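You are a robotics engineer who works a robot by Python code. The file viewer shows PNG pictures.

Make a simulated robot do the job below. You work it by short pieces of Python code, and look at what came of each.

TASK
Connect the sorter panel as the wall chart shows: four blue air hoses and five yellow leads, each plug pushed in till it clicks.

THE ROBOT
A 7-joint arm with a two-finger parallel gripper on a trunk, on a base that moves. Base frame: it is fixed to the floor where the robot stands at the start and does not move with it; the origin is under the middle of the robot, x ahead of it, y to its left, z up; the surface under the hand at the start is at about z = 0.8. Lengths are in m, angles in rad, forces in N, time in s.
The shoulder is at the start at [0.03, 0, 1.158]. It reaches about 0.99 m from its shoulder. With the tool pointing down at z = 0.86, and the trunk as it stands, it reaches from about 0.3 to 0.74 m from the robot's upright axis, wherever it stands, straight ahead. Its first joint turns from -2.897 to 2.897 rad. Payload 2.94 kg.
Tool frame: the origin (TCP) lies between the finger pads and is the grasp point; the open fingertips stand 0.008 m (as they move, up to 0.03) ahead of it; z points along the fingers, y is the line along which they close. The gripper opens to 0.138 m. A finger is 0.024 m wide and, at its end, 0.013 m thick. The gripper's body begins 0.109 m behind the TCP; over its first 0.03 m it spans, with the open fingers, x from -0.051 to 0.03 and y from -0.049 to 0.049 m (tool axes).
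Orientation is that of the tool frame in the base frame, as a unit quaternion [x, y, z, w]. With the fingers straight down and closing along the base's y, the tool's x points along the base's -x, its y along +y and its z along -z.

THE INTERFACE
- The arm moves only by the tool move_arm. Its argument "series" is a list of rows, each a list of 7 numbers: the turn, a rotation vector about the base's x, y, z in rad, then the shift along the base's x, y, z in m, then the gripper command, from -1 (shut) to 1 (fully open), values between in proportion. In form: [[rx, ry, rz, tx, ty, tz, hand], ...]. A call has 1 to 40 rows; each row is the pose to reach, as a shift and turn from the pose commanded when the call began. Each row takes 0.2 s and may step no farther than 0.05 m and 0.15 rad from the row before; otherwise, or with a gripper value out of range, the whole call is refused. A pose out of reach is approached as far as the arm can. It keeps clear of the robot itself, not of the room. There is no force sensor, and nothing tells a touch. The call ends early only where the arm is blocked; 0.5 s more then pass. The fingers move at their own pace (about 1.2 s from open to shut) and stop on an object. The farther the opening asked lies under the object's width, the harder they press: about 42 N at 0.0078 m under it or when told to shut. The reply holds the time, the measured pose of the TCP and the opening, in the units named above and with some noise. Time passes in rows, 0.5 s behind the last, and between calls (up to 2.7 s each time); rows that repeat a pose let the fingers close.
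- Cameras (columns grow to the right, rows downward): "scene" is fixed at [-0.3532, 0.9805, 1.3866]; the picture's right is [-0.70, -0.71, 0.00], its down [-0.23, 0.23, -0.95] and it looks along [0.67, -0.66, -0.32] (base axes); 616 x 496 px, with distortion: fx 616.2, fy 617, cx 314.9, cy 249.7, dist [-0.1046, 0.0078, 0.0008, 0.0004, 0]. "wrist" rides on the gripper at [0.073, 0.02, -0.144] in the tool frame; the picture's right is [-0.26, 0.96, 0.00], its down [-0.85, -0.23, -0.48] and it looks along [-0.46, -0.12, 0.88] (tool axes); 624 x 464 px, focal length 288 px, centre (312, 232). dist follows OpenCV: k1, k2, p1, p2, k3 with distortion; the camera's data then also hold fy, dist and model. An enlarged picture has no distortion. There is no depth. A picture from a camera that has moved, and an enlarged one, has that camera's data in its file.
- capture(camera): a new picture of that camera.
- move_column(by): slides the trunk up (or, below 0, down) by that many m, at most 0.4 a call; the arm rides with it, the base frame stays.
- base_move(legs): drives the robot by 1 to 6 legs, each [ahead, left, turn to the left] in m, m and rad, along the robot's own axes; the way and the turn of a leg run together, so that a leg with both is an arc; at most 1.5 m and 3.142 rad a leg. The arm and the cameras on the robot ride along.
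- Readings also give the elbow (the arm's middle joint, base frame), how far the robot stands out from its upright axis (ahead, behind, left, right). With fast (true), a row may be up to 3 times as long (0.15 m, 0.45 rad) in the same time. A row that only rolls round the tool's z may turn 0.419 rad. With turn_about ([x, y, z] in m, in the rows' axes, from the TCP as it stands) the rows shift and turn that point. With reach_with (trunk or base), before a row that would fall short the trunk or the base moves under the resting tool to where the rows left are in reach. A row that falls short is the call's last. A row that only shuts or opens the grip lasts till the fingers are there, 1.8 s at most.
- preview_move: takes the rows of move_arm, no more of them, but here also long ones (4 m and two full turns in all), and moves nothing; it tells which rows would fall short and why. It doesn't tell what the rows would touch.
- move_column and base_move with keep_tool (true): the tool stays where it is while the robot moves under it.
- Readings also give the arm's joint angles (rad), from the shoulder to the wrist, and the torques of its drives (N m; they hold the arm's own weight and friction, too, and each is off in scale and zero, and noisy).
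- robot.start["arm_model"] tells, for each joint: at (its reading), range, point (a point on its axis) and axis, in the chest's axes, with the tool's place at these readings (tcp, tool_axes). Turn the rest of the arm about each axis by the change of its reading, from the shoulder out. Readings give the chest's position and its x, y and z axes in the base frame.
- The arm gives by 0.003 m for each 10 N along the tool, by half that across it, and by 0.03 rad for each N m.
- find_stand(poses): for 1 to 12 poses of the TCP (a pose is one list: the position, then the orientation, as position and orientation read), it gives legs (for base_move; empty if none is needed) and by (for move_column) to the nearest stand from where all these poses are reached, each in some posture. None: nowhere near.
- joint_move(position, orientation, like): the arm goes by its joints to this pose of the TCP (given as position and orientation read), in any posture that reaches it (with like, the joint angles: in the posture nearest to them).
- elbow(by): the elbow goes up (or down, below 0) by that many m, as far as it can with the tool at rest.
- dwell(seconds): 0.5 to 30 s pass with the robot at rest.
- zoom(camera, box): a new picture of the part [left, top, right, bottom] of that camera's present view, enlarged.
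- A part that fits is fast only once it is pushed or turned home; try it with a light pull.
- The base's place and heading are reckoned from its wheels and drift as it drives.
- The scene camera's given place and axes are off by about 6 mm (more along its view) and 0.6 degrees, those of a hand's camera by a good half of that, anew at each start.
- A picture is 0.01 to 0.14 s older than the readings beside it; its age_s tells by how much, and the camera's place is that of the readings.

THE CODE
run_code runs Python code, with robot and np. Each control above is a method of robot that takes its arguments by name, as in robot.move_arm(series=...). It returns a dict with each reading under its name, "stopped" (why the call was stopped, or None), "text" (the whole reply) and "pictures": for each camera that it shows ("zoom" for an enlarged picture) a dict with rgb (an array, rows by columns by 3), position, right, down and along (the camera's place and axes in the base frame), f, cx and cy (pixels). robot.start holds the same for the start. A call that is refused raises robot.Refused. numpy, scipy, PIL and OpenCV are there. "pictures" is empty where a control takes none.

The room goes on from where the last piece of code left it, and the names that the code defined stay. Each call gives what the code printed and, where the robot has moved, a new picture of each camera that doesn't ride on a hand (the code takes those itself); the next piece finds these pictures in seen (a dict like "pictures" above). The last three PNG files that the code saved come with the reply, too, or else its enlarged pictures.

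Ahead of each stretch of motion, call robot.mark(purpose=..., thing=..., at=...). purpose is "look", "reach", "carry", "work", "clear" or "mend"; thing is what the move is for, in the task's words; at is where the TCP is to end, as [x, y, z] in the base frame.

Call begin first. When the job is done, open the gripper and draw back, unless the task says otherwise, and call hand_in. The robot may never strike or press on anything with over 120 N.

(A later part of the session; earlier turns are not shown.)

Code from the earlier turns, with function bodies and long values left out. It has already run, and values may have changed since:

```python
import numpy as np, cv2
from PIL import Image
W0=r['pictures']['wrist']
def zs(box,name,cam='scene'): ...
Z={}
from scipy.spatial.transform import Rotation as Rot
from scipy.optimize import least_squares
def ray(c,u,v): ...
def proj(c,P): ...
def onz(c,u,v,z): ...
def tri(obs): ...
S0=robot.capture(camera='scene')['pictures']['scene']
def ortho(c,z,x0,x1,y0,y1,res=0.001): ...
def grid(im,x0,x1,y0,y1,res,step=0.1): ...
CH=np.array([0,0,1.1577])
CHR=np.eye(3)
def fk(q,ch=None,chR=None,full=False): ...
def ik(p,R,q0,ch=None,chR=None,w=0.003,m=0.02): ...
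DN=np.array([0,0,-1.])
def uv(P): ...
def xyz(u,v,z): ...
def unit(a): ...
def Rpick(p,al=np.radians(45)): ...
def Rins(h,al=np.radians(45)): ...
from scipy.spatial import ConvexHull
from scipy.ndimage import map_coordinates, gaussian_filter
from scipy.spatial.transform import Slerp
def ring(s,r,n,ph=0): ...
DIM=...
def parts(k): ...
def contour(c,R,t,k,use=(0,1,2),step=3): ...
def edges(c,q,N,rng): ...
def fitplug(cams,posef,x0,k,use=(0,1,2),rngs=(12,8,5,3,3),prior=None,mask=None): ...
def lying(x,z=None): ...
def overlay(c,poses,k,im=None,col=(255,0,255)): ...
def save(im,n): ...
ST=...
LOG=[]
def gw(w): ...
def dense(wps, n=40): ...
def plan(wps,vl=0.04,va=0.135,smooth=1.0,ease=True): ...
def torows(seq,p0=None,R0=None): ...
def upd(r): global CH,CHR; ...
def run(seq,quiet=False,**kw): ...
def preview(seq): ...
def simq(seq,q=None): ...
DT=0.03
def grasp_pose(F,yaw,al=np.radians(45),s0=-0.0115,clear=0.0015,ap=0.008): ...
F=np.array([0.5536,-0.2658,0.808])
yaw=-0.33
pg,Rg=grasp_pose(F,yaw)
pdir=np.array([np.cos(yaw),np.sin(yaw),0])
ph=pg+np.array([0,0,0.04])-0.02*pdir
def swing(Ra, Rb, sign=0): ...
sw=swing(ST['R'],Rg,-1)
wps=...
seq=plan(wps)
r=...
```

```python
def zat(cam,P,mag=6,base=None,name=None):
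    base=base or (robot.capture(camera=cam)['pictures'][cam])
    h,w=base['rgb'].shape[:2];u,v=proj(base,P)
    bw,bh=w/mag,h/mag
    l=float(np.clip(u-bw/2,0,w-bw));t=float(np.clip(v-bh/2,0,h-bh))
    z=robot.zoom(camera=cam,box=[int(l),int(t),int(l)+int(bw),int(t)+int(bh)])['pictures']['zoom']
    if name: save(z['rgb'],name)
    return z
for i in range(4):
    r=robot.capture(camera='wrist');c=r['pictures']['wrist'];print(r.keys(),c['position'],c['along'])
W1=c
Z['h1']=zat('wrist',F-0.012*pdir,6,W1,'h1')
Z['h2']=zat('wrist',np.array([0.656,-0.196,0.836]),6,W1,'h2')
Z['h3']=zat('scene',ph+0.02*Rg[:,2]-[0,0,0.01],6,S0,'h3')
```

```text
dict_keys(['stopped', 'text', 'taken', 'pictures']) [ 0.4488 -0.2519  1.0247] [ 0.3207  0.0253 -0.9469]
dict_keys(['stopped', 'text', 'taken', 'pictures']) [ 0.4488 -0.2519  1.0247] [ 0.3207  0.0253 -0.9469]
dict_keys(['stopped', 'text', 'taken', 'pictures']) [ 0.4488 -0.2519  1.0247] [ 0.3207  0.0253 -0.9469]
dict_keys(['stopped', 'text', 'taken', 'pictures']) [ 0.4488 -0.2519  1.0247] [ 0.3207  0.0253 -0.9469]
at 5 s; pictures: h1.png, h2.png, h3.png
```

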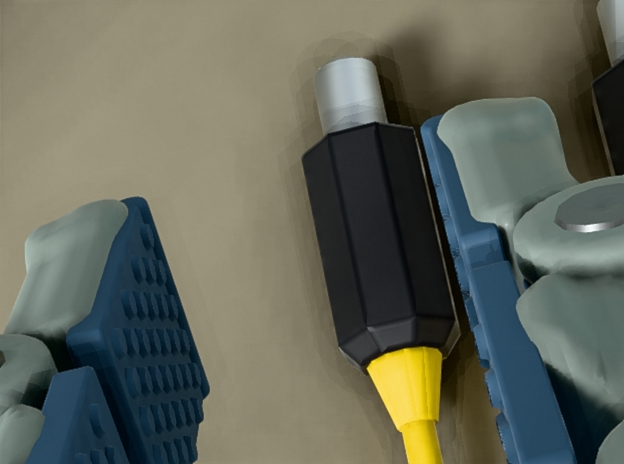

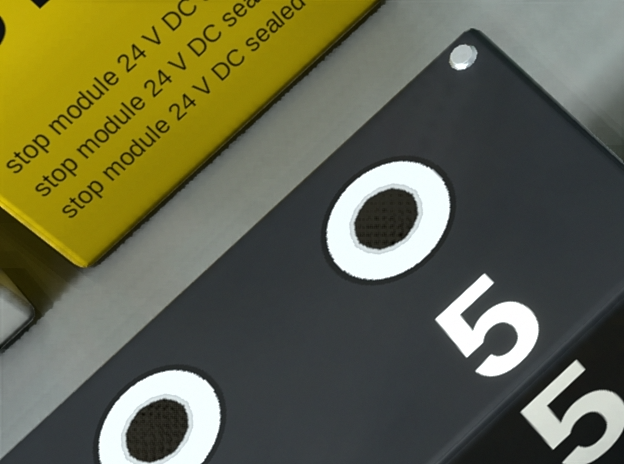

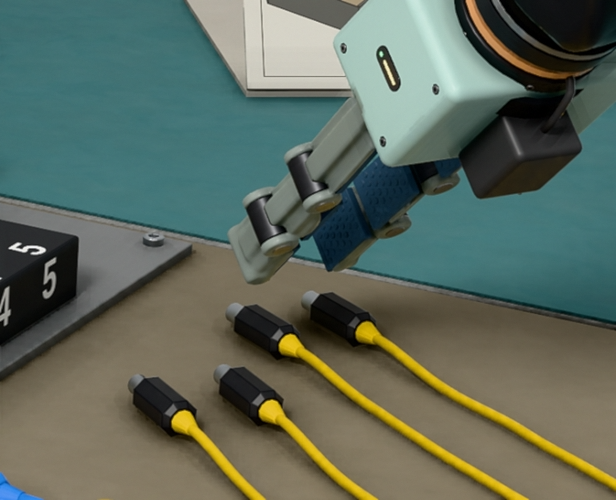

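```python
SK={'1':xyz(-0.162,0.595,0.836),'2':xyz(-0.206,0.596,0.836),'3':xyz(-0.250,0.596,0.836),'4':xyz(-0.294,0.596,0.836),'5':xyz(-0.338,0.596,0.836)}
for n,(c,u,v) in dict(A=('a',508,242),B=('a',560,211),C=('c',111,69),D=('c',157,41)).items(): SK[n]=onz(Z[c],u,v,0.836)
for n,(c,u,v) in dict(OPEN=('a',249,199),SHUT=('a',346,151),EJECTOR=('a',452,97),BLOW=('a',545,52),BARRIER=('b',159,283),COLOUR=('b',231,249),VACUUM=('b',293,218),STOP=('b',352,189),LAMP=('b',406,162)).items(): SK[n]=onz(Z[c],u,v,0.863)
BLUE=set('ABCD')|{'OPEN','SHUT','EJECTOR','BLOW'}
def hole_guess(c,P,blue,rad=0.012):
    # ring template search on a rectified patch
    res=0.00025;n=int((rad+0.014)/res);xs=(np.arange(-n,n+1))*res
    X,Y=np.meshgrid(xs,xs,indexing='ij');q=proj(c,np.stack([P[0]+X,P[1]+Y,np.full_like(X,P[2])],-1)).astype(np.float32)
    im=cv2.remap(c['rgb'],q[...,0],q[...,1],cv2.INTER_LINEAR).astype(np.float32)
    g=im[...,2] if blue else im.min(-1)
    m=int(0.0105/res);a=np.arange(-m,m+1)*res;rr=np.hypot(*np.meshgrid(a,a))
    T=((rr>(0.004 if blue else 0.005))&(rr<0.0095)).astype(np.float32)
    s=cv2.matchTemplate(g,T,cv2.TM_CCOEFF_NORMED);i,j=np.unravel_index(np.argmax(s),s.shape)
    return np.array([P[0]+xs[i+m],P[1]+xs[j+m],P[2]]),float(s.max())
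def fitring(c,P,blue,rad=0.012,guess=True):
    sc=1
    if guess: P,sc=hole_guess(c,P,blue,rad)
    a=np.arange(72)*2*np.pi/72;D=np.c_[np.cos(a),np.sin(a),0*a]
    if '_s' not in c: c['_s']=gaussian_filter(c['rgb'].astype(float),(0.7,0.7,0))
    g=c['_s'][...,2] if blue else c['_s'].min(-1)
    x=np.r_[P[:2],0.0098]
    for wd in (0.0022,0.0012,0.001):
        rs=x[2]+np.linspace(-wd,wd,61);C=np.r_[x[:2],P[2]]
        q=proj(c,C+D[:,None,:]*rs[None,:,None]);pr=map_coordinates(g,[q[...,1],q[...,0]],order=1,mode='nearest')
        gr=pr[:,:-6]-pr[:,6:];i=gr.argmax(1);E=C+D*rs[3:-3][i][:,None];w=np.clip(gr.max(1)/np.median(gr.max(1)),0,1)
        s=least_squares(lambda x:w*(np.hypot(E[:,0]-x[0],E[:,1]-x[1])-x[2])*1e3,x,loss='cauchy',f_scale=0.15,x_scale=1e-3);x=s.x
    return np.r_[x[:2],P[2]],x[2],float(np.median(np.abs(s.fun))),sc
def drawring(c,C,r,im=None):
    im=c['rgb'].copy() if im is None else im
    a=np.arange(36)*2*np.pi/36
    for q in proj(c,np.r_[C+r*np.c_[np.cos(a),np.sin(a),0*a],[C]]): cv2.circle(im,(int(round(q[0])),int(round(q[1]))),1,(255,0,255),-1)
    return im
def crop(c,im,P,h=70):
    u,v=np.round(proj(c,P)).astype(int);im=np.pad(im,((h,h),(h,h),(0,0)));u=int(np.clip(u,0,c['rgb'].shape[1]));v=int(np.clip(v,0,c['rgb'].shape[0]));return im[v:v+2*h,u:u+2*h]
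def bare(c): return {k:c[k] for k in ('position','right','down','along','f','cx','cy')}
OBS=[] # (view id, kind, camera, name, pixel)
tiles=[]
for n,P in SK.items():
    c=zat('scene',P,6,S0);C,r,e,sc=fitring(c,P,n in BLUE);print(n,C,'%.4f %.2f %.2f'%(r,e,sc));tiles.append(crop(c,drawring(c,C,r),C,50))
    OBS.append((0,'scene',bare(c),n,proj(c,C)))
save(np.concatenate([np.concatenate(tiles[i*6:i*6+6],1) for i in range(3)],0),'t1')
tiles=[]
for n in ['1','2','3','4','5','VACUUM','STOP']:
    c=zat('wrist',SK[n],6,W1);C,r,e,sc=fitring(c,SK[n],False);print(n,C,'%.4f %.2f %.2f'%(r,e,sc));tiles.append(crop(c,drawring(c,C,r),C,80))
    OBS.append((2,'wrist',bare(c),n,proj(c,C)))
for n in ['1','2','3','4','5','COLOUR']:
    c=W0;C,r,e,sc=fitring(c,SK[n],False);print(n,C,'%.4f %.2f %.2f'%(r,e,sc))
    OBS.append((1,'wrist',bare(c),n,proj(c,C)))
save(np.concatenate(tiles,1),'t2')
```

```text
1 [ 0.6178 -0.0263  0.836 ] 0.0097 0.19 0.90
2 [ 0.6273 -0.0686  0.836 ] 0.0097 0.16 0.91
3 [ 0.6368 -0.1106  0.836 ] 0.0097 0.16 0.90
4 [ 0.6464 -0.1529  0.836 ] 0.0097 0.14 0.90
5 [ 0.6558 -0.1947  0.836 ] 0.0096 0.15 0.90
A [0.5397 0.3195 0.836 ] 0.0097 0.11 0.86
B [0.5495 0.2765 0.836 ] 0.0096 0.13 0.88
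C [0.559 0.234 0.836] 0.0096 0.16 0.87
D [0.5686 0.1916 0.836 ] 0.0096 0.16 0.88
OPEN [0.6303 0.4177 0.863 ] 0.0095 0.13 0.74
SHUT [0.6459 0.3478 0.863 ] 0.0094 0.17 0.74
EJECTOR [0.6651 0.2617 0.863 ] 0.0095 0.10 0.91
BLOW [0.6837 0.1795 0.863 ] 0.0094 0.17 0.87
BARRIER [0.7074 0.0735 0.863 ] 0.0095 0.18 0.91
COLOUR [ 0.725  -0.0053  0.863 ] 0.0095 0.17 0.90
VACUUM [ 0.7424 -0.0837  0.863 ] 0.0093 0.21 0.49
STOP [ 0.7597 -0.1619  0.863 ] 0.0093 0.18 0.89
LAMP [ 0.7774 -0.2401  0.863 ] 0.0094 0.21 0.87
1 [ 0.6111 -0.0367  0.836 ] 0.0095 0.04 0.95
2 [ 0.6212 -0.0791  0.836 ] 0.0095 0.03 0.95
3 [ 0.6313 -0.1215  0.836 ] 0.0096 0.03 0.95
4 [ 0.6415 -0.164   0.836 ] 0.0096 0.03 0.96
5 [ 0.6517 -0.2065  0.836 ] 0.0096 0.03 0.95
VACUUM [ 0.7319 -0.0983  0.863 ] 0.0092 0.03 0.34
STOP [ 0.7507 -0.1759  0.863 ] 0.0092 0.03 0.91
1 [ 0.6158 -0.0259  0.836 ] 0.0099 0.50 0.84
2 [ 0.6265 -0.0696  0.836 ] 0.0098 0.48 0.84
3 [ 0.6366 -0.1125  0.836 ] 0.0099 0.35 0.83
4 [ 0.6471 -0.1552  0.836 ] 0.0099 0.40 0.84
5 [ 0.6574 -0.1987  0.836 ] 0.0099 0.38 0.84
COLOUR [ 0.723  -0.0053  0.863 ] 0.0097 0.53 0.86
at 5 s; pictures: t1.png, t2.png
```

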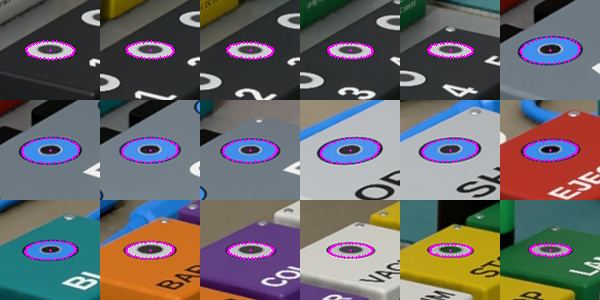

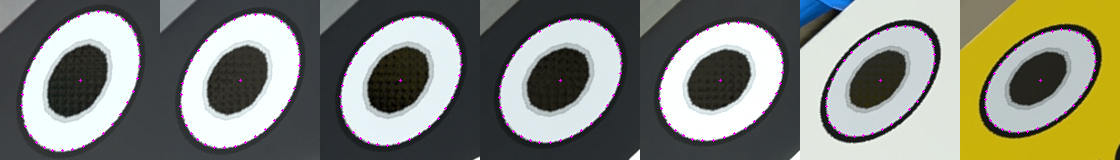

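```python
def camR(c):
    M=np.c_[c['right'],c['down'],c['along']];u,s,vt=np.linalg.svd(M);return u@vt
def corr(c,d,e=None):
    R=camR(c);p=c['position']+R@d[:3];R=R@Rot.from_rotvec(d[3:6]).as_matrix()
    if e is not None: p=p+e[:3];R=Rot.from_rotvec(e[3:]).as_matrix()@R
    o=dict(c);o.update(position=p,right=R[:,0],down=R[:,1],along=R[:,2]);return o
CAL={'scene':np.zeros(6),'wrist':np.zeros(6)};EPS={}
FRONT=['1','2','3','4','5','A','B','C','D']
def ba(verbose=True,sp=0.0003,sr=0.001):
    names=list(SK);views=sorted({o[0] for o in OBS if o[1]=='wrist'})
    x0=np.r_[CAL['scene'],CAL['wrist'],SK['1'][2],SK['STOP'][2],np.concatenate([SK[n][:2] for n in names]),np.concatenate([EPS.get(v,np.zeros(6)) for v in views])]
    k=14+2*len(names)
    def un(x):
        return x[:6],x[6:12],{n:np.r_[x[14+2*i:16+2*i],x[12] if n in FRONT else x[13]] for i,n in enumerate(names)},{v:x[k+6*i:k+6*i+6] for i,v in enumerate(views)}
    def f(x,raw=False):
        ds,dw,S,E=un(x);r=[];cache={}
        for v,kind,c,n,px in OBS:
            if v not in cache: cache[v]=corr(c,ds) if kind=='scene' else corr(c,dw,E[v])
            cc=dict(cache[v]);cc.update(f=c['f'],cx=c['cx'],cy=c['cy'])
            r.append((proj(cc,S[n])-px)/(0.5 if c['f']>400 else 0.3))
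        if raw: return r
        r.append(ds/np.r_[[0.006]*2,0.01,[0.0105]*3]);r.append(dw/np.r_[[0.0035]*2,0.005,[0.006]*3])
        for v in views: r.append(E[v]/np.r_[[sp]*3,[sr]*3])
        for grp,eq in ((['1','2','3','4','5'],1),(['A','B','C','D'],1),(['BARRIER','COLOUR','VACUUM','STOP','LAMP'],1)):
            for a,b,c_ in zip(grp,grp[1:],grp[2:]): r.append((S[a]+S[c_]-2*S[b])[:2]/0.0001)
        r.append(((S['5']-S['1'])/4-(S['D']-S['A'])/3)[:2]/0.0001)
        return np.concatenate(r)
    s=least_squares(f,x0,x_scale=1e-3,loss='soft_l1',f_scale=2);ds,dw,S,E=un(s.x)
    CAL['scene']=ds;CAL['wrist']=dw;SK.update(S);EPS.update(E)
    sd=np.sqrt(np.diag(np.linalg.inv(s.jac.T@s.jac)))
    if verbose:
        print('cost',s.cost,'n',len(s.fun));print('scene',ds*1e3,'sd',sd[:6]*1e3);print('wrist',dw*1e3,'sd',sd[6:12]*1e3);print('z',s.x[12:14],sd[12:14])
        for v in views[-6:]: print(' view',v,E[v]*1e3)
        print('max res',max((float(np.abs(r).max()),o[0],o[3]) for r,o in zip(f(s.x,True),OBS)))
    return s
s=ba()
for n in SK: print(n,SK[n],uv(SK[n]))
```

```text
cost 4.026470915828782 n 104
scene [ -1.3234   1.0821  -2.7213  -0.0112   4.0121 -16.1357] sd [5.0053 4.3845 8.114  2.6626 3.299  3.4585]
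wrist [-1.3157  1.2152 -0.0234  3.9051 -6.8532 -0.3692] sd [0.8673 1.3358 4.4053 2.6618 2.3314 3.4795]
z [0.8352 0.8602] [0.0044 0.0045]
 view 1 [ 0.0083 -0.0093 -0.0124  0.0909  0.0377 -0.2407]
 view 2 [-0.0083  0.0048  0.0142 -0.0067 -0.1057  0.269 ]
max res (0.6866451428635401, 1, '2')
1 [ 0.614  -0.0309  0.8352] [-0.1662  0.5919  0.8352]
2 [ 0.6243 -0.074   0.8352] [-0.2104  0.5924  0.8352]
3 [ 0.6346 -0.117   0.8352] [-0.2547  0.5929  0.8352]
4 [ 0.6449 -0.16    0.8352] [-0.2989  0.5934  0.8352]
5 [ 0.6552 -0.2031  0.8352] [-0.3432  0.5939  0.8352]
A [0.5302 0.3193 0.8352] [0.1939 0.5878 0.8352]
B [0.5405 0.2763 0.8352] [0.1497 0.5882 0.8352]
C [0.5507 0.2332 0.8352] [0.1054 0.5887 0.8352]
D [0.561  0.1902 0.8352] [0.0612 0.5892 0.8352]
OPEN [0.6199 0.4182 0.8602] [0.2704 0.6971 0.8602]
SHUT [0.6368 0.3477 0.8602] [0.198  0.698  0.8602]
EJECTOR [0.6575 0.2609 0.8602] [0.1087 0.699  0.8602]
BLOW [0.6777 0.1776 0.8602] [0.0231 0.7002 0.8602]
BARRIER [0.7035 0.07   0.8602] [-0.0876  0.7015  0.8602]
COLOUR [ 0.7226 -0.0102  0.8602] [-0.1701  0.7024  0.8602]
VACUUM [ 0.7418 -0.0904  0.8602] [-0.2525  0.7033  0.8602]
STOP [ 0.761  -0.1706  0.8602] [-0.335   0.7043  0.8602]
LAMP [ 0.7802 -0.2508  0.8602] [-0.4174  0.7053  0.8602]
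at 5 s; pictures: none, as the robot has not moved
```

```python
Rm,pm=ST['Rm'],ST['pm']
MP=Rm.T@(W1['position']-pm);MR=Rm.T@camR(W1);print(MP,'\n',MR.T)
Rs=Rot.from_quat(robot.start['orientation']).as_matrix();ps=np.array(robot.start['position'])
print(Rs.T@(W0['position']-ps),'\n',(Rs.T@camR(W0)).T)
def cw(c): return corr(c,CAL['wrist'])
def cs(c): return corr(c,CAL['scene'])
def intool(c):
    o=dict(c);o.update(position=MP,right=MR[:,0],down=MR[:,1],along=MR[:,2]);return cw(o)
def onplane(c,u,v,ax,val):
    o,d=ray(c,u,v);return o+d*(val-o[ax])/d[ax]
c=intool(Z['h1'])
print('L top',onplane(c,146,197,1,-0.01475),onplane(c,146,197,0,0.012))
print('L bot',onplane(c,211,393,1,-0.01475),onplane(c,211,393,0,-0.012))
print('R top',onplane(c,420,122,1,0.01475),onplane(c,420,122,0,0.012))
c=intool(Z['w1'])
print('open R top',onplane(c,379,206,1,0.069),onplane(c,379,206,0,0.012))
print('open R bot',onplane(c,382,273,1,0.069),onplane(c,382,273,0,-0.012))
# overlay pad boxes for DT candidates
def padpts(w,dt):
    P=[]
    for sy in(-1,1):
        for x in(-0.012,0.012):
            for z in np.linspace(dt-0.02,dt,6): P.append([x,sy*w/2,z])
        for x in np.linspace(-0.012,0.012,7): P.append([x,sy*w/2,dt]);P.append([x,sy*(w/2+0.013),dt])
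    return np.array(P)
def dots(c,P,im=None,col=(255,0,255),r=1):
    im=c['rgb'].copy() if im is None else im
    for q in np.atleast_2d(proj(c,P)): cv2.circle(im,(int(round(q[0])),int(round(q[1]))),r,col,-1)
    return im
save(dots(intool(Z['h1']),padpts(0.0295,0.028)),'a1')
save(dots(cs(Z['h3']),padpts(0.0295,0.028)@Rm.T+pm),'a2')
```

```text
[ 0.071   0.0184 -0.1438] 
 [[-0.2632  0.9647  0.0008]
 [-0.8482 -0.231  -0.4765]
 [-0.4595 -0.1262  0.8791]]
[ 0.0735  0.0199 -0.1445] 
 [[-0.2612  0.9653 -0.0018]
 [-0.848  -0.2304 -0.4772]
 [-0.4611 -0.1231  0.8788]]
L top [ 0.0138 -0.0147  0.0191] [ 0.012  -0.0157  0.0242]
L bot [-0.0091 -0.0147  0.0188] [-0.012  -0.0159  0.0247]
R top [ 0.0332  0.0147 -0.0364] [0.012  0.0135 0.0253]
open R top [0.0111 0.069  0.0085] [0.012  0.0682 0.0061]
open R bot [-0.0153  0.069   0.0104] [-0.012   0.067   0.0045]
at 5 s; pictures: a1.png, a2.png
```

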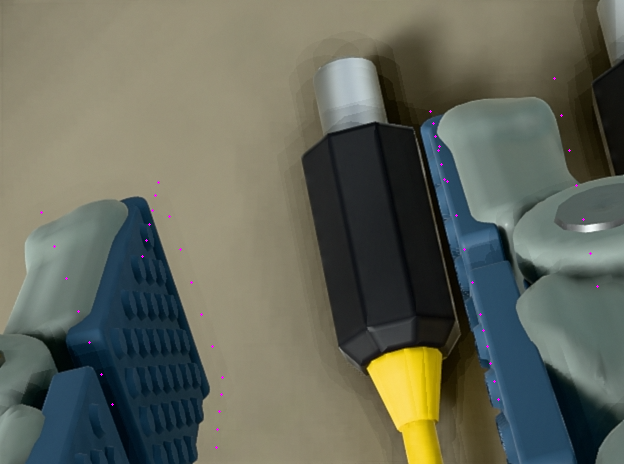

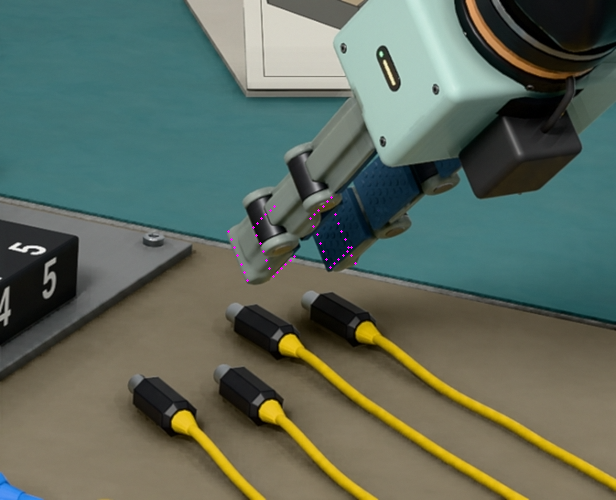

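```python
MP=np.array([0.0733,0.02,-0.1443]);al_=unit([-0.4605,-0.1255,0.8788]);rt=unit(np.cross([0,0,-1],al_));rt=rt*np.sign(rt[1]);MR=np.c_[rt,np.cross(al_,rt),al_];print(MR.T)
def toolpose(c):
    R=camR(c)@MR.T;return c['position']-R@MP,R
p_,R_=toolpose(W1);print((p_-ST['p'])*1e3,Rot.from_matrix(R_@ST['R'].T).as_rotvec()*1e3)
c=intool(Z['h1'])
print('L top',onplane(c,146,197,1,-0.01475),onplane(c,146,197,0,0.012))
print('L bot',onplane(c,211,393,1,-0.01475),onplane(c,211,393,0,-0.012))
print('R top',onplane(c,420,122,0,0.012))
c=intool(Z['w1'])
print('open R top',onplane(c,379,206,1,0.069),onplane(c,379,206,0,0.012))
print('open R bot',onplane(c,382,273,1,0.069),onplane(c,382,273,0,-0.012))
save(dots(intool(Z['h1']),padpts(0.0295,0.029)),'a1')
im=dots(cs(Z['h3']),padpts(0.0295,0.029)@R_.T+p_)
c1=corr(Z['h1'],CAL['wrist'],EPS[2]);c2=cs(Z['h3'])
x,e=fitplug([c1],lambda x:lying(x,0.807),[0.5505,-0.277,-0.33],'Y',rngs=(40,25,12,8,5,3,3));print(x,e)
x2,e=fitplug([c2],lambda x:lying(x,0.807),x,'Y',rngs=(12,8,5,3,3));print(x2,e)
x3,e=fitplug([c1,c2],lying,np.r_[x,0.807],'Y',rngs=(12,8,5,3,3));print(x3,e)
save(overlay(c1,[lying(x3)],'Y'),'a3');save(overlay(c2,[lying(x3)],'Y',im),'a2')
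```

```text
[[-0.2629  0.9648  0.    ]
 [-0.8478 -0.2311 -0.4773]
 [-0.4605 -0.1255  0.8788]]
[-0.9211 -0.1361 -0.3459] [ 3.0041 -0.1939 -1.2846]
L top [ 0.0129 -0.0147  0.0273] [ 0.012  -0.0152  0.0297]
L bot [-0.0113 -0.0147  0.027 ] [-0.012  -0.015   0.0285]
R top [0.012  0.0151 0.0309]
open R top [0.0151 0.069  0.0029] [0.012  0.0718 0.011 ]
open R bot [-0.0103  0.069   0.0048] [-0.012   0.07    0.0077]
[ 0.5497 -0.2714 -0.2075] 0.6217616604009482
[ 0.5509 -0.2703 -0.3674] 0.5553758575590519
[ 0.5501 -0.2714 -0.2067  0.8063] 0.8552434329189228
at 5 s; pictures: a1.png, a3.png, a2.png
```

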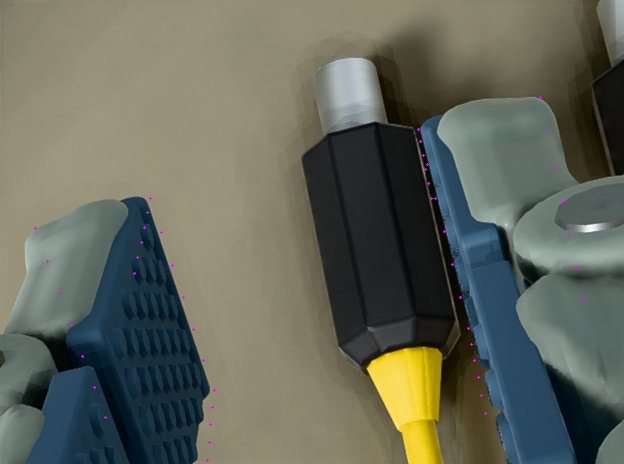

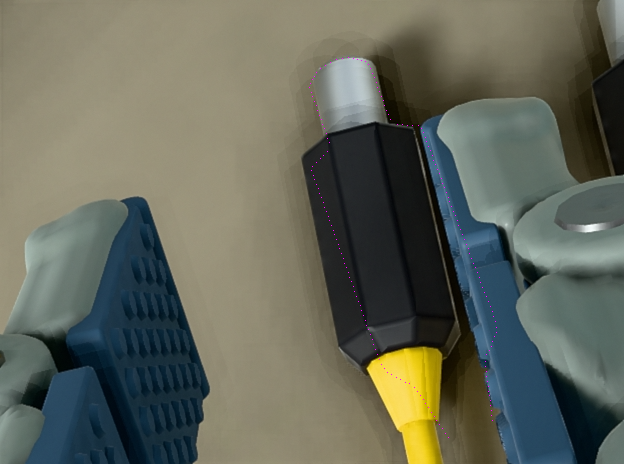

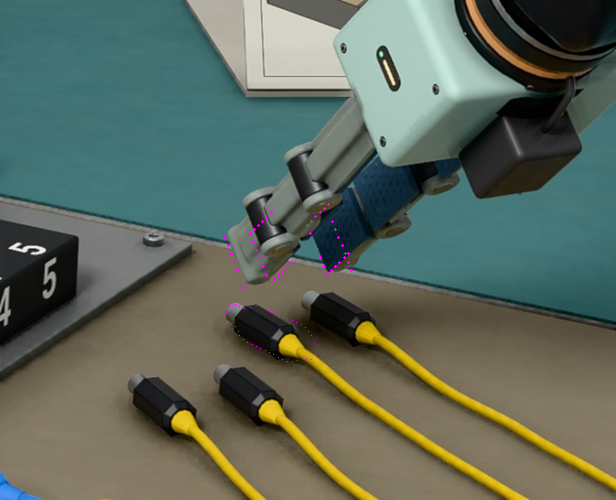

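```python
DT=0.029
def maps(c,k):
    im=c['rgb'].astype(np.float32);r,g,b=im[...,0],im[...,1],im[...,2];mx=im.max(-1);mn=im.min(-1)
    yel=np.clip((np.minimum(r,g)-b-50)/40,0,1)
    pin=np.clip((mn-70)/40,0,1)*np.clip((b-r+14)/10,0,1)*np.clip((45-(mx-mn))/15,0,1)
    if k=='Y':
        body=np.clip((85-mx)/25,0,1)*np.clip((b-r+9)/8,0,1);return [body,pin,yel]
    blu=np.clip((b-r-70)/30,0,1)*np.clip((b-140)/30,0,1);return [blu,pin,blu]
def coarse(c,posef,xs,k,rad,mp=None):
    # xs: candidate parameter sets; searches also an image shift of +-rad px
    mp=maps(c,k) if mp is None else mp;best=(-1e9,)
    for x in xs:
        R,t=posef(x);Q=[proj(c,P@R.T+t) for P in parts(k)];al=np.concatenate(Q)
        m=8;lo=np.floor(al.min(0)).astype(int)-m;hi=np.ceil(al.max(0)).astype(int)+m
        ms=[]
        for q in Q:
            a=np.zeros((hi[1]-lo[1],hi[0]-lo[0]),np.uint8);cv2.fillConvexPoly(a,cv2.convexHull(np.round(q-lo).astype(np.int32)),1);ms.append(a)
        ms[1]&=1-ms[0];ms[2]&=1-ms[0];un=ms[0]|ms[1]|ms[2]
        out=cv2.dilate(un,np.ones((15,15),np.uint8))-un
        sc=0;pad=int(rad)+700
        for a,M,w in zip(ms,mp,(1,0.5,0.5)):
            Mp=np.pad(M,pad)[lo[1]+pad-int(rad):hi[1]+pad+int(rad),lo[0]+pad-int(rad):hi[0]+pad+int(rad)]
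            T=(a/max(a.sum(),1)-0.7*out/out.sum()).astype(np.float32)
            sc=sc+w*cv2.matchTemplate(Mp,T,cv2.TM_CCORR)
        i,j=np.unravel_index(sc.argmax(),sc.shape)
        if sc[i,j]>best[0]: best=(float(sc[i,j]),np.array(x,float),np.array([j-int(rad),i-int(rad)]))
    return best
ZP=0.8075
def findlying(c,x0,k,rad=0.012,dy=0.25,z=None):
    z=ZP if z is None else z;x=np.array(x0[:3],float);pf=lambda x:lying(x,z)
    pxm=c['f']/((np.r_[x[:2],z]-c['position'])@c['along'])
    for rr,dd in((rad,np.arange(-dy,dy+1e-3,0.07)),(0.003,np.arange(-0.05,0.051,0.025))):
        sc,x,sh=coarse(c,pf,[x+[0,0,d] for d in dd],k,rr*pxm)
        x[:2]=onz(c,*(proj(c,np.r_[x[:2],z])+sh),z)[:2]
    x,e=fitplug([c],pf,x,k,rngs=(6,4,3,3))
    return x,e,sc
x,e,sc=findlying(c1,[0.5505,-0.277,-0.33],'Y');print(x,e,sc)
x2,e,sc=findlying(c2,[0.5505,-0.277,-0.33],'Y',0.008);print(x2,e,sc)
x3,e=fitplug([c1,c2],lying,np.r_[x,0.807],'Y',rngs=(8,5,3,3));print(x3,e)
save(overlay(c1,[lying(x3)],'Y'),'a3');save(overlay(c2,[lying(x3)],'Y'),'a2')
```

```text
[ 0.551  -0.2707 -0.3359] 0.6322324659213989 1.5556275844573975
[ 0.5501 -0.2692 -0.3678] 0.5768227899352693 1.224533200263977
[ 0.5524 -0.2711 -0.3372  0.8063] 0.4699614293794865
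at 5 s; pictures: a3.png, a2.png
```

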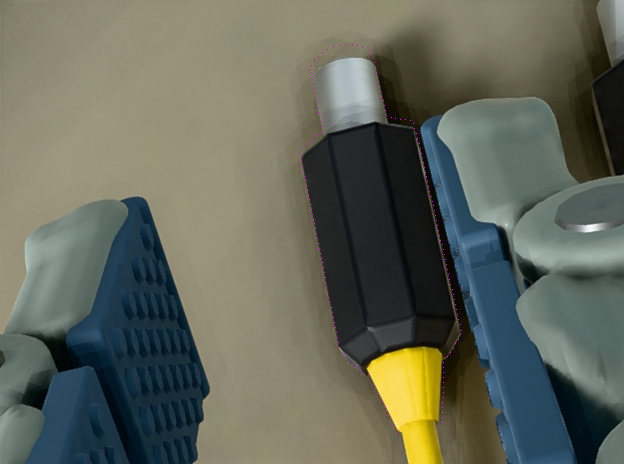

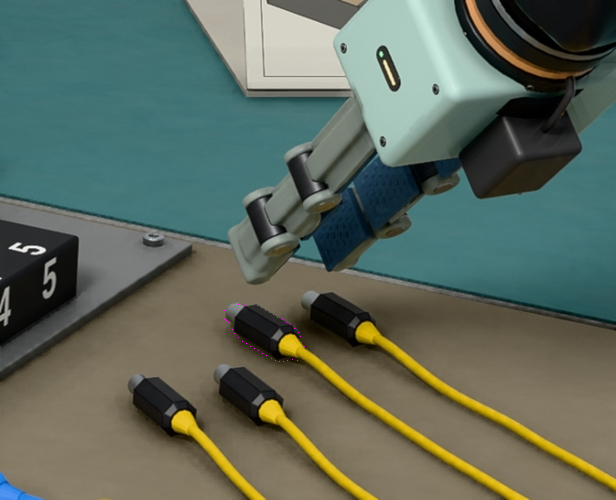

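```python
def fitdims(k,items,keys,iters=6):
    # items: list of [cams, posef, x, use]
    for it in range(iters):
        d0=np.array([DIM[k][q] for q in keys]);data=[]
        for cams,pf,x,use in items:
            R,t=pf(x);dd=[]
            for c in cams:
                M,N,I=contour(c,R,t,k,use);q=proj(c,M@R.T+t);e,w=edges(c,q,N,[12,9,6,4,3,3,3,3][it])
                # express M as convex weights of the vertices
                PP=np.concatenate(parts(k));Wt=np.zeros((len(M),len(PP)));offs=np.cumsum([0]+[len(p) for p in parts(k)])
                for j,(m,i) in enumerate(zip(M,I)):
                    P=PP[offs[i]:offs[i+1]];A=P[:,None]-P[None];L2=(A**2).sum(-1)+1e-18
                    f=np.clip(((m-P[None])*A).sum(-1)/L2,0,1);d=np.linalg.norm(P[None]+f[...,None]*A-m,axis=-1);a,b=np.unravel_index(d.argmin(),d.shape)
                    Wt[j,offs[i]+a]+=f[a,b];Wt[j,offs[i]+b]+=1-f[a,b]
                w=w*np.array([1/np.sqrt((I==i).sum()/100) for i in I])
                dd.append((c,Wt,N,e,w))
            data.append(dd)
        def f(y):
            for q,v in zip(keys,y): DIM[k][q]=v
            PP=np.concatenate(parts(k));r=[(y[:len(keys)]-d0)/0.002];o=len(keys)
            for (cams,pf,x,use),dd in zip(items,data):
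                R,t=pf(y[o:o+len(x)]);o+=len(x)
                r+=[w*((proj(c,Wt@PP@R.T+t)-e)*N).sum(1) for c,Wt,N,e,w in dd]
            return np.concatenate(r)
        s=least_squares(f,np.r_[d0,np.concatenate([i[2] for i in items])],loss='cauchy',f_scale=[4,3,2,1,1,1,1,1][it],x_scale='jac');f(s.x);o=len(keys)
        for i in items: n=len(i[2]);i[2]=s.x[o:o+n];o+=n
    print({q:round(v*1e3,2) for q,v in DIM[k].items()},np.median(np.abs(s.fun)))
DIM['Y'].update(pl=0.0125,L=0.028,L2=0.031,cl=0.041)
cp2=corr(Z['p2'],CAL['wrist'],EPS[1]);cp3=cs(Z['p3'])
xa,_,_=findlying(cp2,[0.287,0.070,2.39],'Y',z=0.8065);xb,_,_=findlying(cp2,[0.314,0.10,2.39],'Y',z=0.8065);xc,_,_=findlying(cp3,[0.395,0.389,1.0],'Y',z=0.8065,rad=0.015)
x,_,_=findlying(c1,x3,'Y',z=0.8063)
items=[[[c1,c2],lying,np.r_[x,0.8063],(0,1,2)],[[cp2],lambda x:lying(x,0.8065),xa,(0,1,2)],[[cp2],lambda x:lying(x,0.8065),xb,(0,1,2)],[[cp3],lambda x:lying(x,0.8065),xc,(0,1,2)]]
fitdims('Y',items,['ap','L','L2','pr','pl','c0','c1','cl'])
for i in items: print(i[2])
x3=items[0][2]
save(overlay(c1,[lying(x3)],'Y'),'a3');save(overlay(cp3,[lying(items[3][2],0.8065)],'Y'),'a2')
```

```text
{'ap': np.float64(7.89), 'L': np.float64(27.52), 'L2': np.float64(30.79), 'pr': np.float64(4.57), 'pl': np.float64(12.89), 'c0': np.float64(5.15), 'c1': np.float64(2.97), 'cl': np.float64(39.17)} 0.4199640850386356
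[ 0.5511 -0.2707 -0.3394  0.8069]
[0.2862 0.0671 2.4003]
[0.3133 0.0967 2.4023]
[0.3943 0.3865 1.0391]
at 5 s; pictures: a3.png, a2.png
```

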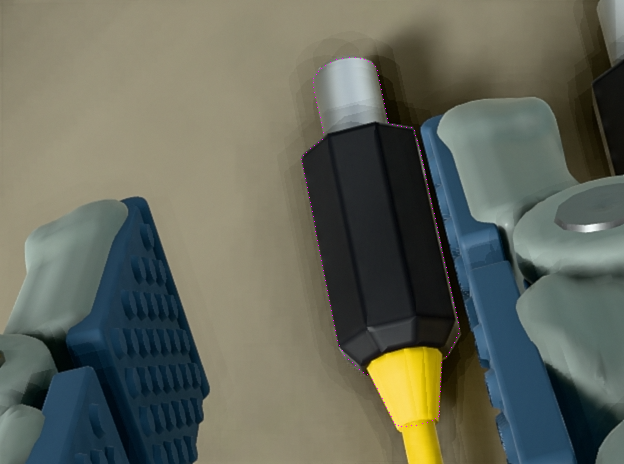

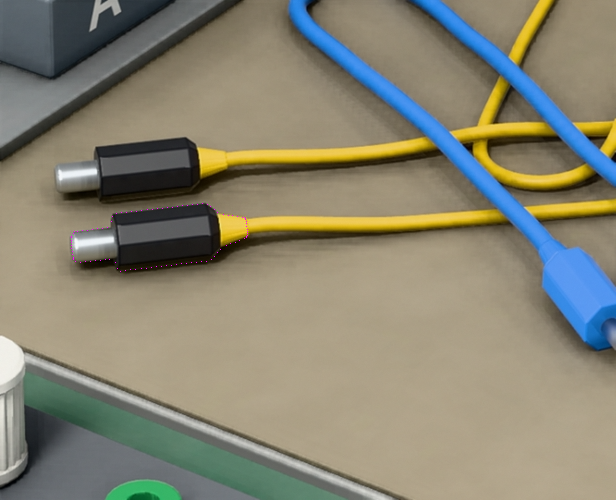

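```python
DT=0.0297;ZP=0.8075
def stepg(seq,g,i0=0): return [(p,R,(g if i>=i0 else ST['g'])) for i,(p,R,_) in enumerate(seq)]
GO=gw(0.026);GC=gw(0.005)
def descend(x,al=np.radians(45),g=None,z=None,s0=-0.0115,clear=0.0015):
    F=np.r_[x[:2],ZP if z is None else z];pg,Rg=grasp_pose(F,x[2],al,s0,clear)
    g=ST['g'] if g is None else g
    seq=plan([(pg+[0,0,0.018],Rg,g),(pg,Rg,g)],vl=0.015,va=0.1,smooth=0.4)
    Rp,tp=lying(np.r_[x[:3],F[2]]);ST['hand']=(Rg.T@Rp,Rg.T@(tp-pg))
    return stepg(seq,g)
seq=descend(x3,g=GO);print(len(seq))
robot.mark(purpose='reach',thing='first plug of the yellow lead for 5-STOP',at=[float(v) for v in seq[-1][0]])
r=run(seq)
Wb=robot.capture(camera='wrist')['pictures']['wrist'];p_,R_=toolpose(Wb);print((p_-ST['p'])*1e3)
Z['g0']=zat('wrist',np.r_[x3[:2],ZP]-0.012*pdir,6,Wb)
r=run([(ST['p'],ST['R'],GC)])
W=robot.capture(camera='wrist')['pictures']['wrist'];p_,R_=toolpose(W);print((p_-ST['p'])*1e3)
Z['g1']=zat('wrist',np.r_[x3[:2],ZP]-0.012*pdir,6,W)
Z['g2']=zat('scene',np.r_[x3[:2],ZP]-0.012*pdir,6,S0,'g2')
save(overlay(intool(Z['g0']),[ST['hand']],'Y'),'g0');save(overlay(intool(Z['g1']),[ST['hand']],'Y'),'g1')
```

```text
6
t 6.9 pos [ 0.5214 -0.261   0.8321] err mm [ 0.9462 -1.1104  1.6136] rot mrad [3.367  1.9517 1.2316] w 0.0258 
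 q [ 0.208  0.911 -0.387  2.171 -0.431 -0.771 -2.683] tq [-0.06, -13.46, -3.18, -3.75, 0.32, -0.85, -0.05] chest [-0.0008  0.0001  1.1581]
[-0.723   0.1005 -0.1678]
t 7.7 pos [ 0.5214 -0.2609  0.8321] err mm [ 0.9462 -1.0104  1.6136] rot mrad [3.6805 3.7747 1.1027] w 0.0156 
 q [ 0.209  0.911 -0.386  2.173 -0.431 -0.771 -2.683] tq [0.11, -13.11, -3.05, -4.25, 0.32, -0.95, 0.04] chest [-0.0007  0.0002  1.1581]
[-0.6722  0.2531 -0.1858]
at 8 s; pictures: scene, g2.png, g0.png, g1.png
```

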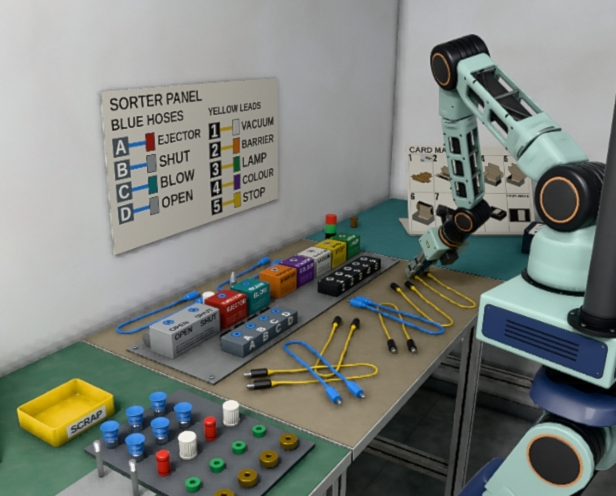

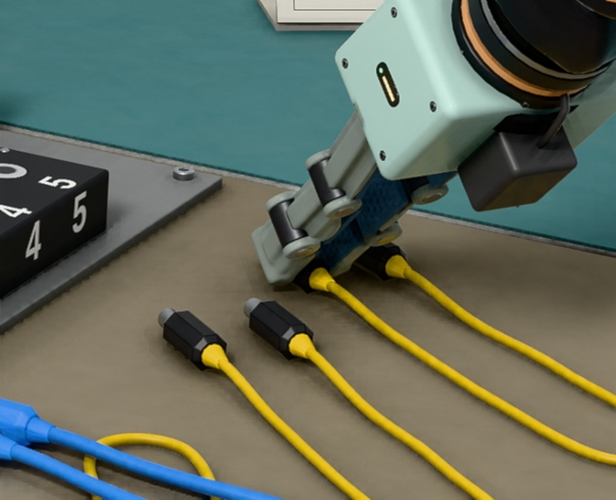

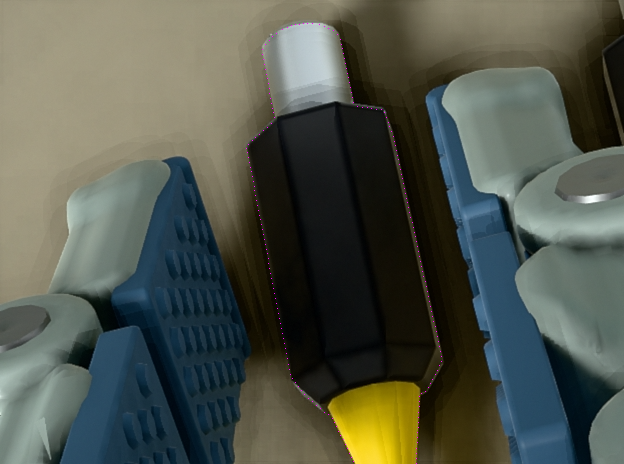

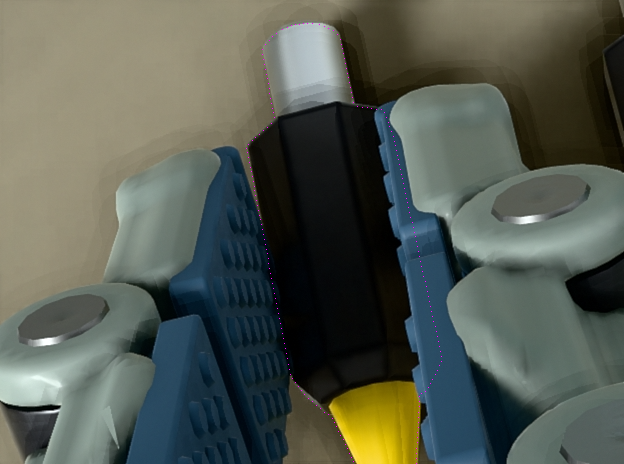

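```python
TH=np.radians(13.4);V=np.array([np.cos(TH),np.sin(TH),0]);U=np.array([-np.sin(TH),np.cos(TH),0])
def tip(p,R): return p+DT*R[:,2]
def bez(P,f):
    P=[np.array(p,float) for p in P]
    while len(P)>1: P=[a+(b-a)*f for a,b in zip(P[:-1],P[1:])]
    return P[0]
def sstep(f,a,b): return float(np.clip((f-a)/(b-a),0,1))
def travel(p1,R1,sign=0,ctrl=None,up0=0.03,up1=0.02,zc=None,g=None,gi=2,back0=None,n=14,vl=0.04,va=0.14,rotf=None):
    p0,R0=ST['p'],ST['R'];T0=tip(p0,R0);T1=tip(p1,R1);sw=rotf or swing(R0,R1,sign)
    A=T0+(np.array([0,0,up0]) if back0 is None else back0);B=T1+np.array([0,0,up1])
    zc=max(A[2],B[2])+0.03 if zc is None else zc
    C=[A]+(list(ctrl) if ctrl is not None else [np.r_[A[:2],zc],np.r_[B[:2],zc]])+[B]
    wps=[(A-DT*R0[:,2],R0,ST['g'])] if np.linalg.norm(A-T0)>1e-4 else []
    for f in np.arange(1,n+1)/n:
        R=sw(f);wps.append((bez(C,f)-DT*R[:,2],R,ST['g']))
    if up1>0: wps.append((p1,R1,ST['g']))
    seq=plan(wps,vl=vl,va=va,smooth=0.7)
    return stepg(seq,ST['g'] if g is None else g,gi)
def inspose(S,h,hgt,k,al=None):
    # tool pose that puts the held plug upright with its face hgt above S
    Rh,th=ST['hand'];a=Rh[:,0]
    al=np.arctan2(a[2],a[0]);R=Rins(h,al)
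    ax=np.cross(R@a,DN);R=Rot.from_rotvec(ax).as_matrix()@R
    return S+[0,0,hgt]-R@th,R
def check(seq,show=4):
    Q=simq(seq);print(len(seq),'rows; max ik err mm %.2f'%Q[:,7].max());print(Q[::show]);print(Q[-1]);return preview(seq)
p1,R1=inspose(SK['5'],V,0.021,'Y')
seq=travel(p1,R1,+1)
r=check(seq)
if 'every row is in reach' in r['text']:
    robot.mark(purpose='carry',thing='first plug of the yellow lead to socket 5',at=[float(v) for v in p1])
    r=run(seq)
    W=robot.capture(camera='wrist')['pictures']['wrist'];p_,R_=toolpose(W);print((p_-ST['p'])*1e3,Rot.from_matrix(R_@ST['R'].T).as_rotvec()*1e3);save(W['rgb'],'w')
    cW=zat('wrist',SK['5']+[0,0,0.016],4,W);cS=zat('scene',SK['5']+[0,0,0.02],6,S0)
    pose=(R_@ST['hand'][0],p_+R_@ST['hand'][1])
    save(drawring(cw(cW),SK['5'],0.0097,overlay(cw(cW),[pose],'Y')),'i1');save(drawring(cs(cS),SK['5'],0.0097,overlay(cs(cS),[pose],'Y')),'i2')
```

```text
23 rows; max ik err mm 0.02
[[ 0.2124  0.8676 -0.3846  2.1892 -0.4437 -0.7499 -2.6644  0.0033]
 [ 0.4308  0.6844 -0.1789  2.1861 -0.6061 -0.5715 -2.1998  0.0165]
 [ 0.6783  0.6447  0.1188  2.1145 -0.7151 -0.4016 -1.6598  0.0214]
 [ 0.9248  0.7185  0.4559  2.0147 -0.7131 -0.2239 -1.232   0.0175]
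 [ 1.0693  0.8576  0.6876  1.9103 -0.5485 -0.0797 -0.971   0.0062]
 [ 1.1398  0.9968  0.7977  1.8249 -0.3444  0.0092 -0.7615  0.0026]]
[ 1.1402  1.0489  0.7937  1.8058 -0.3232 -0.0004 -0.7404  0.0006]
every row is in reach
t 12.7 pos [ 0.6331 -0.209   0.8906] err mm [ 0.3077 -0.5624  1.9279] rot mrad [ 3.5478 -3.6125 -0.4708] w 0.016 
 q [ 1.145  1.051  0.799  1.806 -0.478  0.    -0.585] tq [-0.45, -14.01, 6.2, -5.95, -0.02, -0.93, -0.02] chest [-0.0006  0.0002  1.1572]
[-0.5149  0.545  -1.3429] [ 2.8152 -1.2183 -0.235 ]
at 13 s; pictures: scene, w.png, i1.png, i2.png
```

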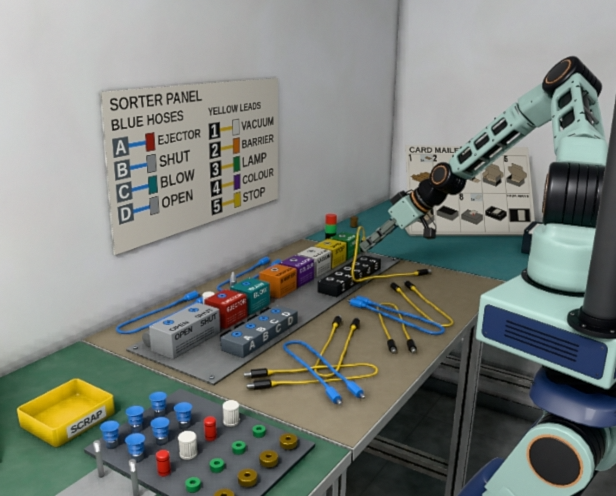

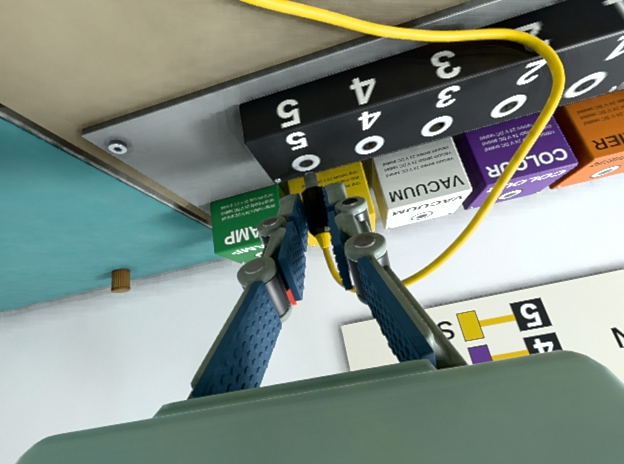

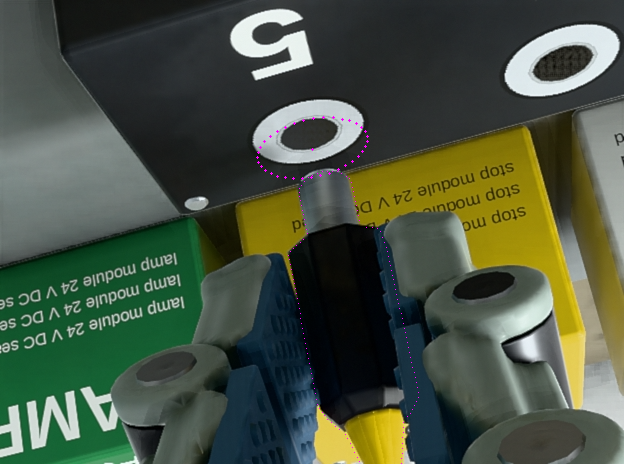

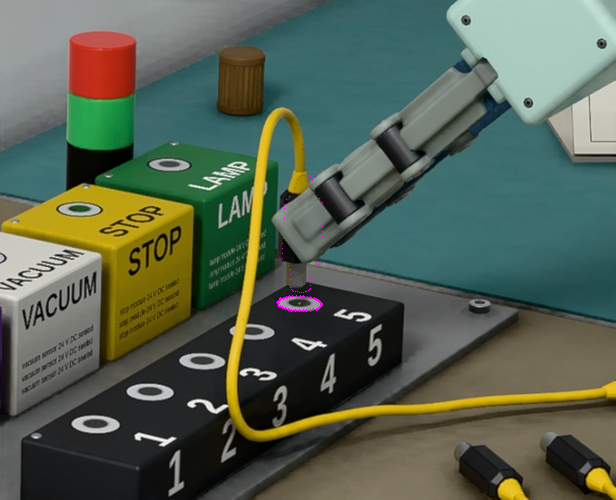

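```python
VID=[2]
def addview(W,names,show=None,rad=0.012):
    VID[0]+=1;tiles=[]
    for n in names:
        c=zat('wrist',SK[n],6,W);cc=cw(c);C,r,e,sc=fitring(cc,SK[n],n in BLUE,rad)
        ok=e<0.15 and 0.0088<r<0.0104
        print(n,(C-SK[n])[:2]*1e3,'%.4f %.2f %.2f'%(r,e,sc),ok);tiles.append(crop(cc,drawring(cc,C,r),C,100))
        if ok: OBS.append((VID[0],'wrist',bare(c),n,proj(cc,C)))
    if show: save(np.concatenate(tiles,1),show)
addview(W,['1','2','3','4','5'],'t2')
s=ba()
for n in ['5','1','STOP']: print(n,SK[n])
zat('scene',SK['STOP'],6,S0,'a1');
```

```text
1 [-5.661  -4.9302] 0.0095 0.05 0.92 True
2 [-5.6691 -3.7295] 0.0095 0.06 0.93 True
3 [-5.6613 -2.6479] 0.0095 0.06 0.94 True
4 [-5.6309 -1.6805] 0.0096 0.04 0.94 True
5 [-5.5674 -0.8476] 0.0096 0.05 0.93 True
cost 5.955470179467602 n 120
scene [ -0.2667   2.5262   4.1191   0.0052   4.1145 -14.7416] sd [3.9328 3.7912 6.1201 2.5022 2.5458 2.9325]
wrist [-0.9912  2.2678  2.9901  6.553  -7.977   2.1353] sd [0.4596 0.9605 1.1291 1.9228 1.284  1.5762]
z [0.8336 0.8587] [0.0013 0.0015]
 view 1 [-0.0146  0.0579 -0.0313  0.3133  0.1459  0.1953]
 view 2 [-0.0414  0.0077  0.0372 -0.1859 -0.0361  0.6859]
 view 3 [ 0.0546 -0.0652  0.0012  0.6287  0.0947 -0.7226]
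max res (0.6610250407580528, 1, '1')
5 [ 0.6545 -0.2034  0.8336]
1 [ 0.6139 -0.0322  0.8336]
STOP [ 0.7601 -0.1713  0.8587]
at 13 s; pictures: t2.png, a1.png
```

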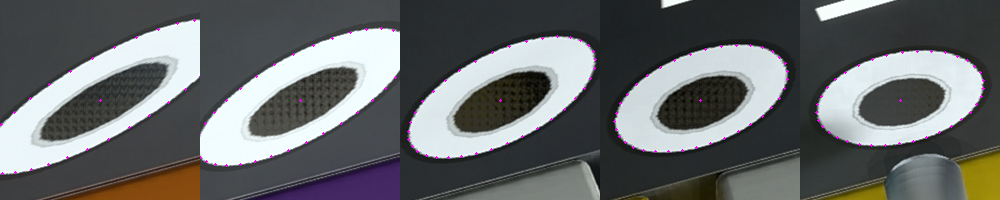

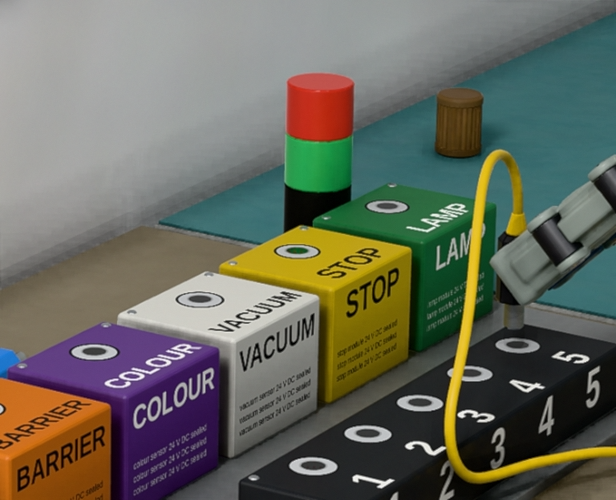

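```python
def fingermask(p_,R_,w=0.016):
    boxes=[]
    for sy in(-1,1):
        ys=sorted([sy*(w/2-0.0005),sy*(w/2+0.014)]);boxes.append((np.array([-0.0128,ys[0],DT-0.065]),np.array([0.0128,ys[1],DT+0.0008])))
        ys=sorted([sy*(w/2+0.002),sy*(w/2+0.021)]);boxes.append((np.array([-0.017,ys[0],DT-0.07]),np.array([0.017,ys[1],DT-0.014])))
    def occl(c,P):
        o=R_.T@(c['position']-p_);D=(P-p_)@R_-o;m=np.ones(len(P))
        for lo,hi in boxes:
            with np.errstate(all='ignore'): a=(lo-o)/D;b=(hi-o)/D
            t0=np.minimum(a,b).max(1);t1=np.maximum(a,b).min(1);m*=~((t0<t1)&(t0<1.0))
        return m
    return occl
def inhand(W,cW,cS,k,eps=None,hand=None,usescene=True,name='i',S=None):
    hand=hand or ST['hand'];p_,R_=toolpose(W);e=np.zeros(6) if eps is None else eps
    c1=corr(cW,CAL['wrist'],e);c2=cs(cS)
    Re=Rot.from_rotvec(e[3:]).as_matrix();cp=W['position']+camR(W)@CAL['wrist'][:3]
    p_=cp+e[:3]+Re@(p_-cp);R_=Re@R_
    Rh,th=hand;piv=np.array([-0.018,0,0])
    def hf(x):
        R=Rh@Rot.from_rotvec([0,x[3],x[4]]).as_matrix();return R,th+Rh@(x[:3]+piv)-R@piv
    def pf(x):
        R,t=hf(x);return R_@R,p_+R_@t
    oc=fingermask(p_,R_);cur=[np.zeros(5)]
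    def mask(c,M,q):
        R,t=pf(cur[0]);return oc(c,M@R.T+t)
    pr=lambda x:x/np.array([0.002,0.001,0.0015,0.04,0.02])*3
    x,er=fitplug([c1],pf,np.zeros(5),k,rngs=(10,6,4,3),prior=pr,mask=mask);cur[0]=x;xw=x.copy()
    if usescene:
        # start the scene search from the best of a few depths along the wrist ray
        R,t=pf(x);d=R.T@unit(t-c1['position']);best=None
        for dd in np.arange(-0.005,0.0051,0.0005):
            y=x+np.r_[d*dd,0,0];R,t=pf(y);M,N,I=contour(c2,R,t,k,(1,2));q=proj(c2,M@R.T+t);ee,w=edges(c2,q,N,2)
            sc=(w*oc(c2,M@R.T+t)*np.exp(-0.5*((ee-q)**2).sum(1))).sum()
            if best is None or sc>best[0]: best=(sc,y)
        cur[0]=best[1]
        x,er=fitplug([c1,c2],pf,best[1],k,rngs=(3,3,2),prior=pr,mask=mask)
    R,t=pf(x);T=t+DIM[k]['pl']*R[:,0]
    print('in-hand change: wrist only',xw*1e3,' both',x*1e3,'res %.2f'%er)
    i1=overlay(c1,[(R,t)],k);i2=overlay(c2,[(R,t)],k)
    if S is not None:
        print('tip-socket (u,v,z) mm',uv(T-S)*1e3,'tilt (u,v) mrad',uv(R[:,0])[:2]*1e3)
        i1=drawring(c1,S,0.0096,i1);i2=drawring(c2,S,0.0096,i2)
    a=crop(c1,i1,t,200);b=cv2.resize(crop(c2,i2,t,100),None,fx=2,fy=2,interpolation=cv2.INTER_CUBIC)
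    save(np.concatenate([a,b],1),name)
    return R,t,hf(x)
Rp,tp,hnew=inhand(W,cW,cS,'Y',EPS[VID[0]],S=SK['5'])
```

```text
in-hand change: wrist only [  0.215    0.0696  -2.7464 -43.6155   9.4741]  both [ -0.0128  -0.0297  -1.7646 -12.5677  11.6481] res 0.00
tip-socket (u,v,z) mm [0.4374 1.7803 8.3694] tilt (u,v) mrad [ -8.5477 -10.685 ]
at 13 s; pictures: i.png
```

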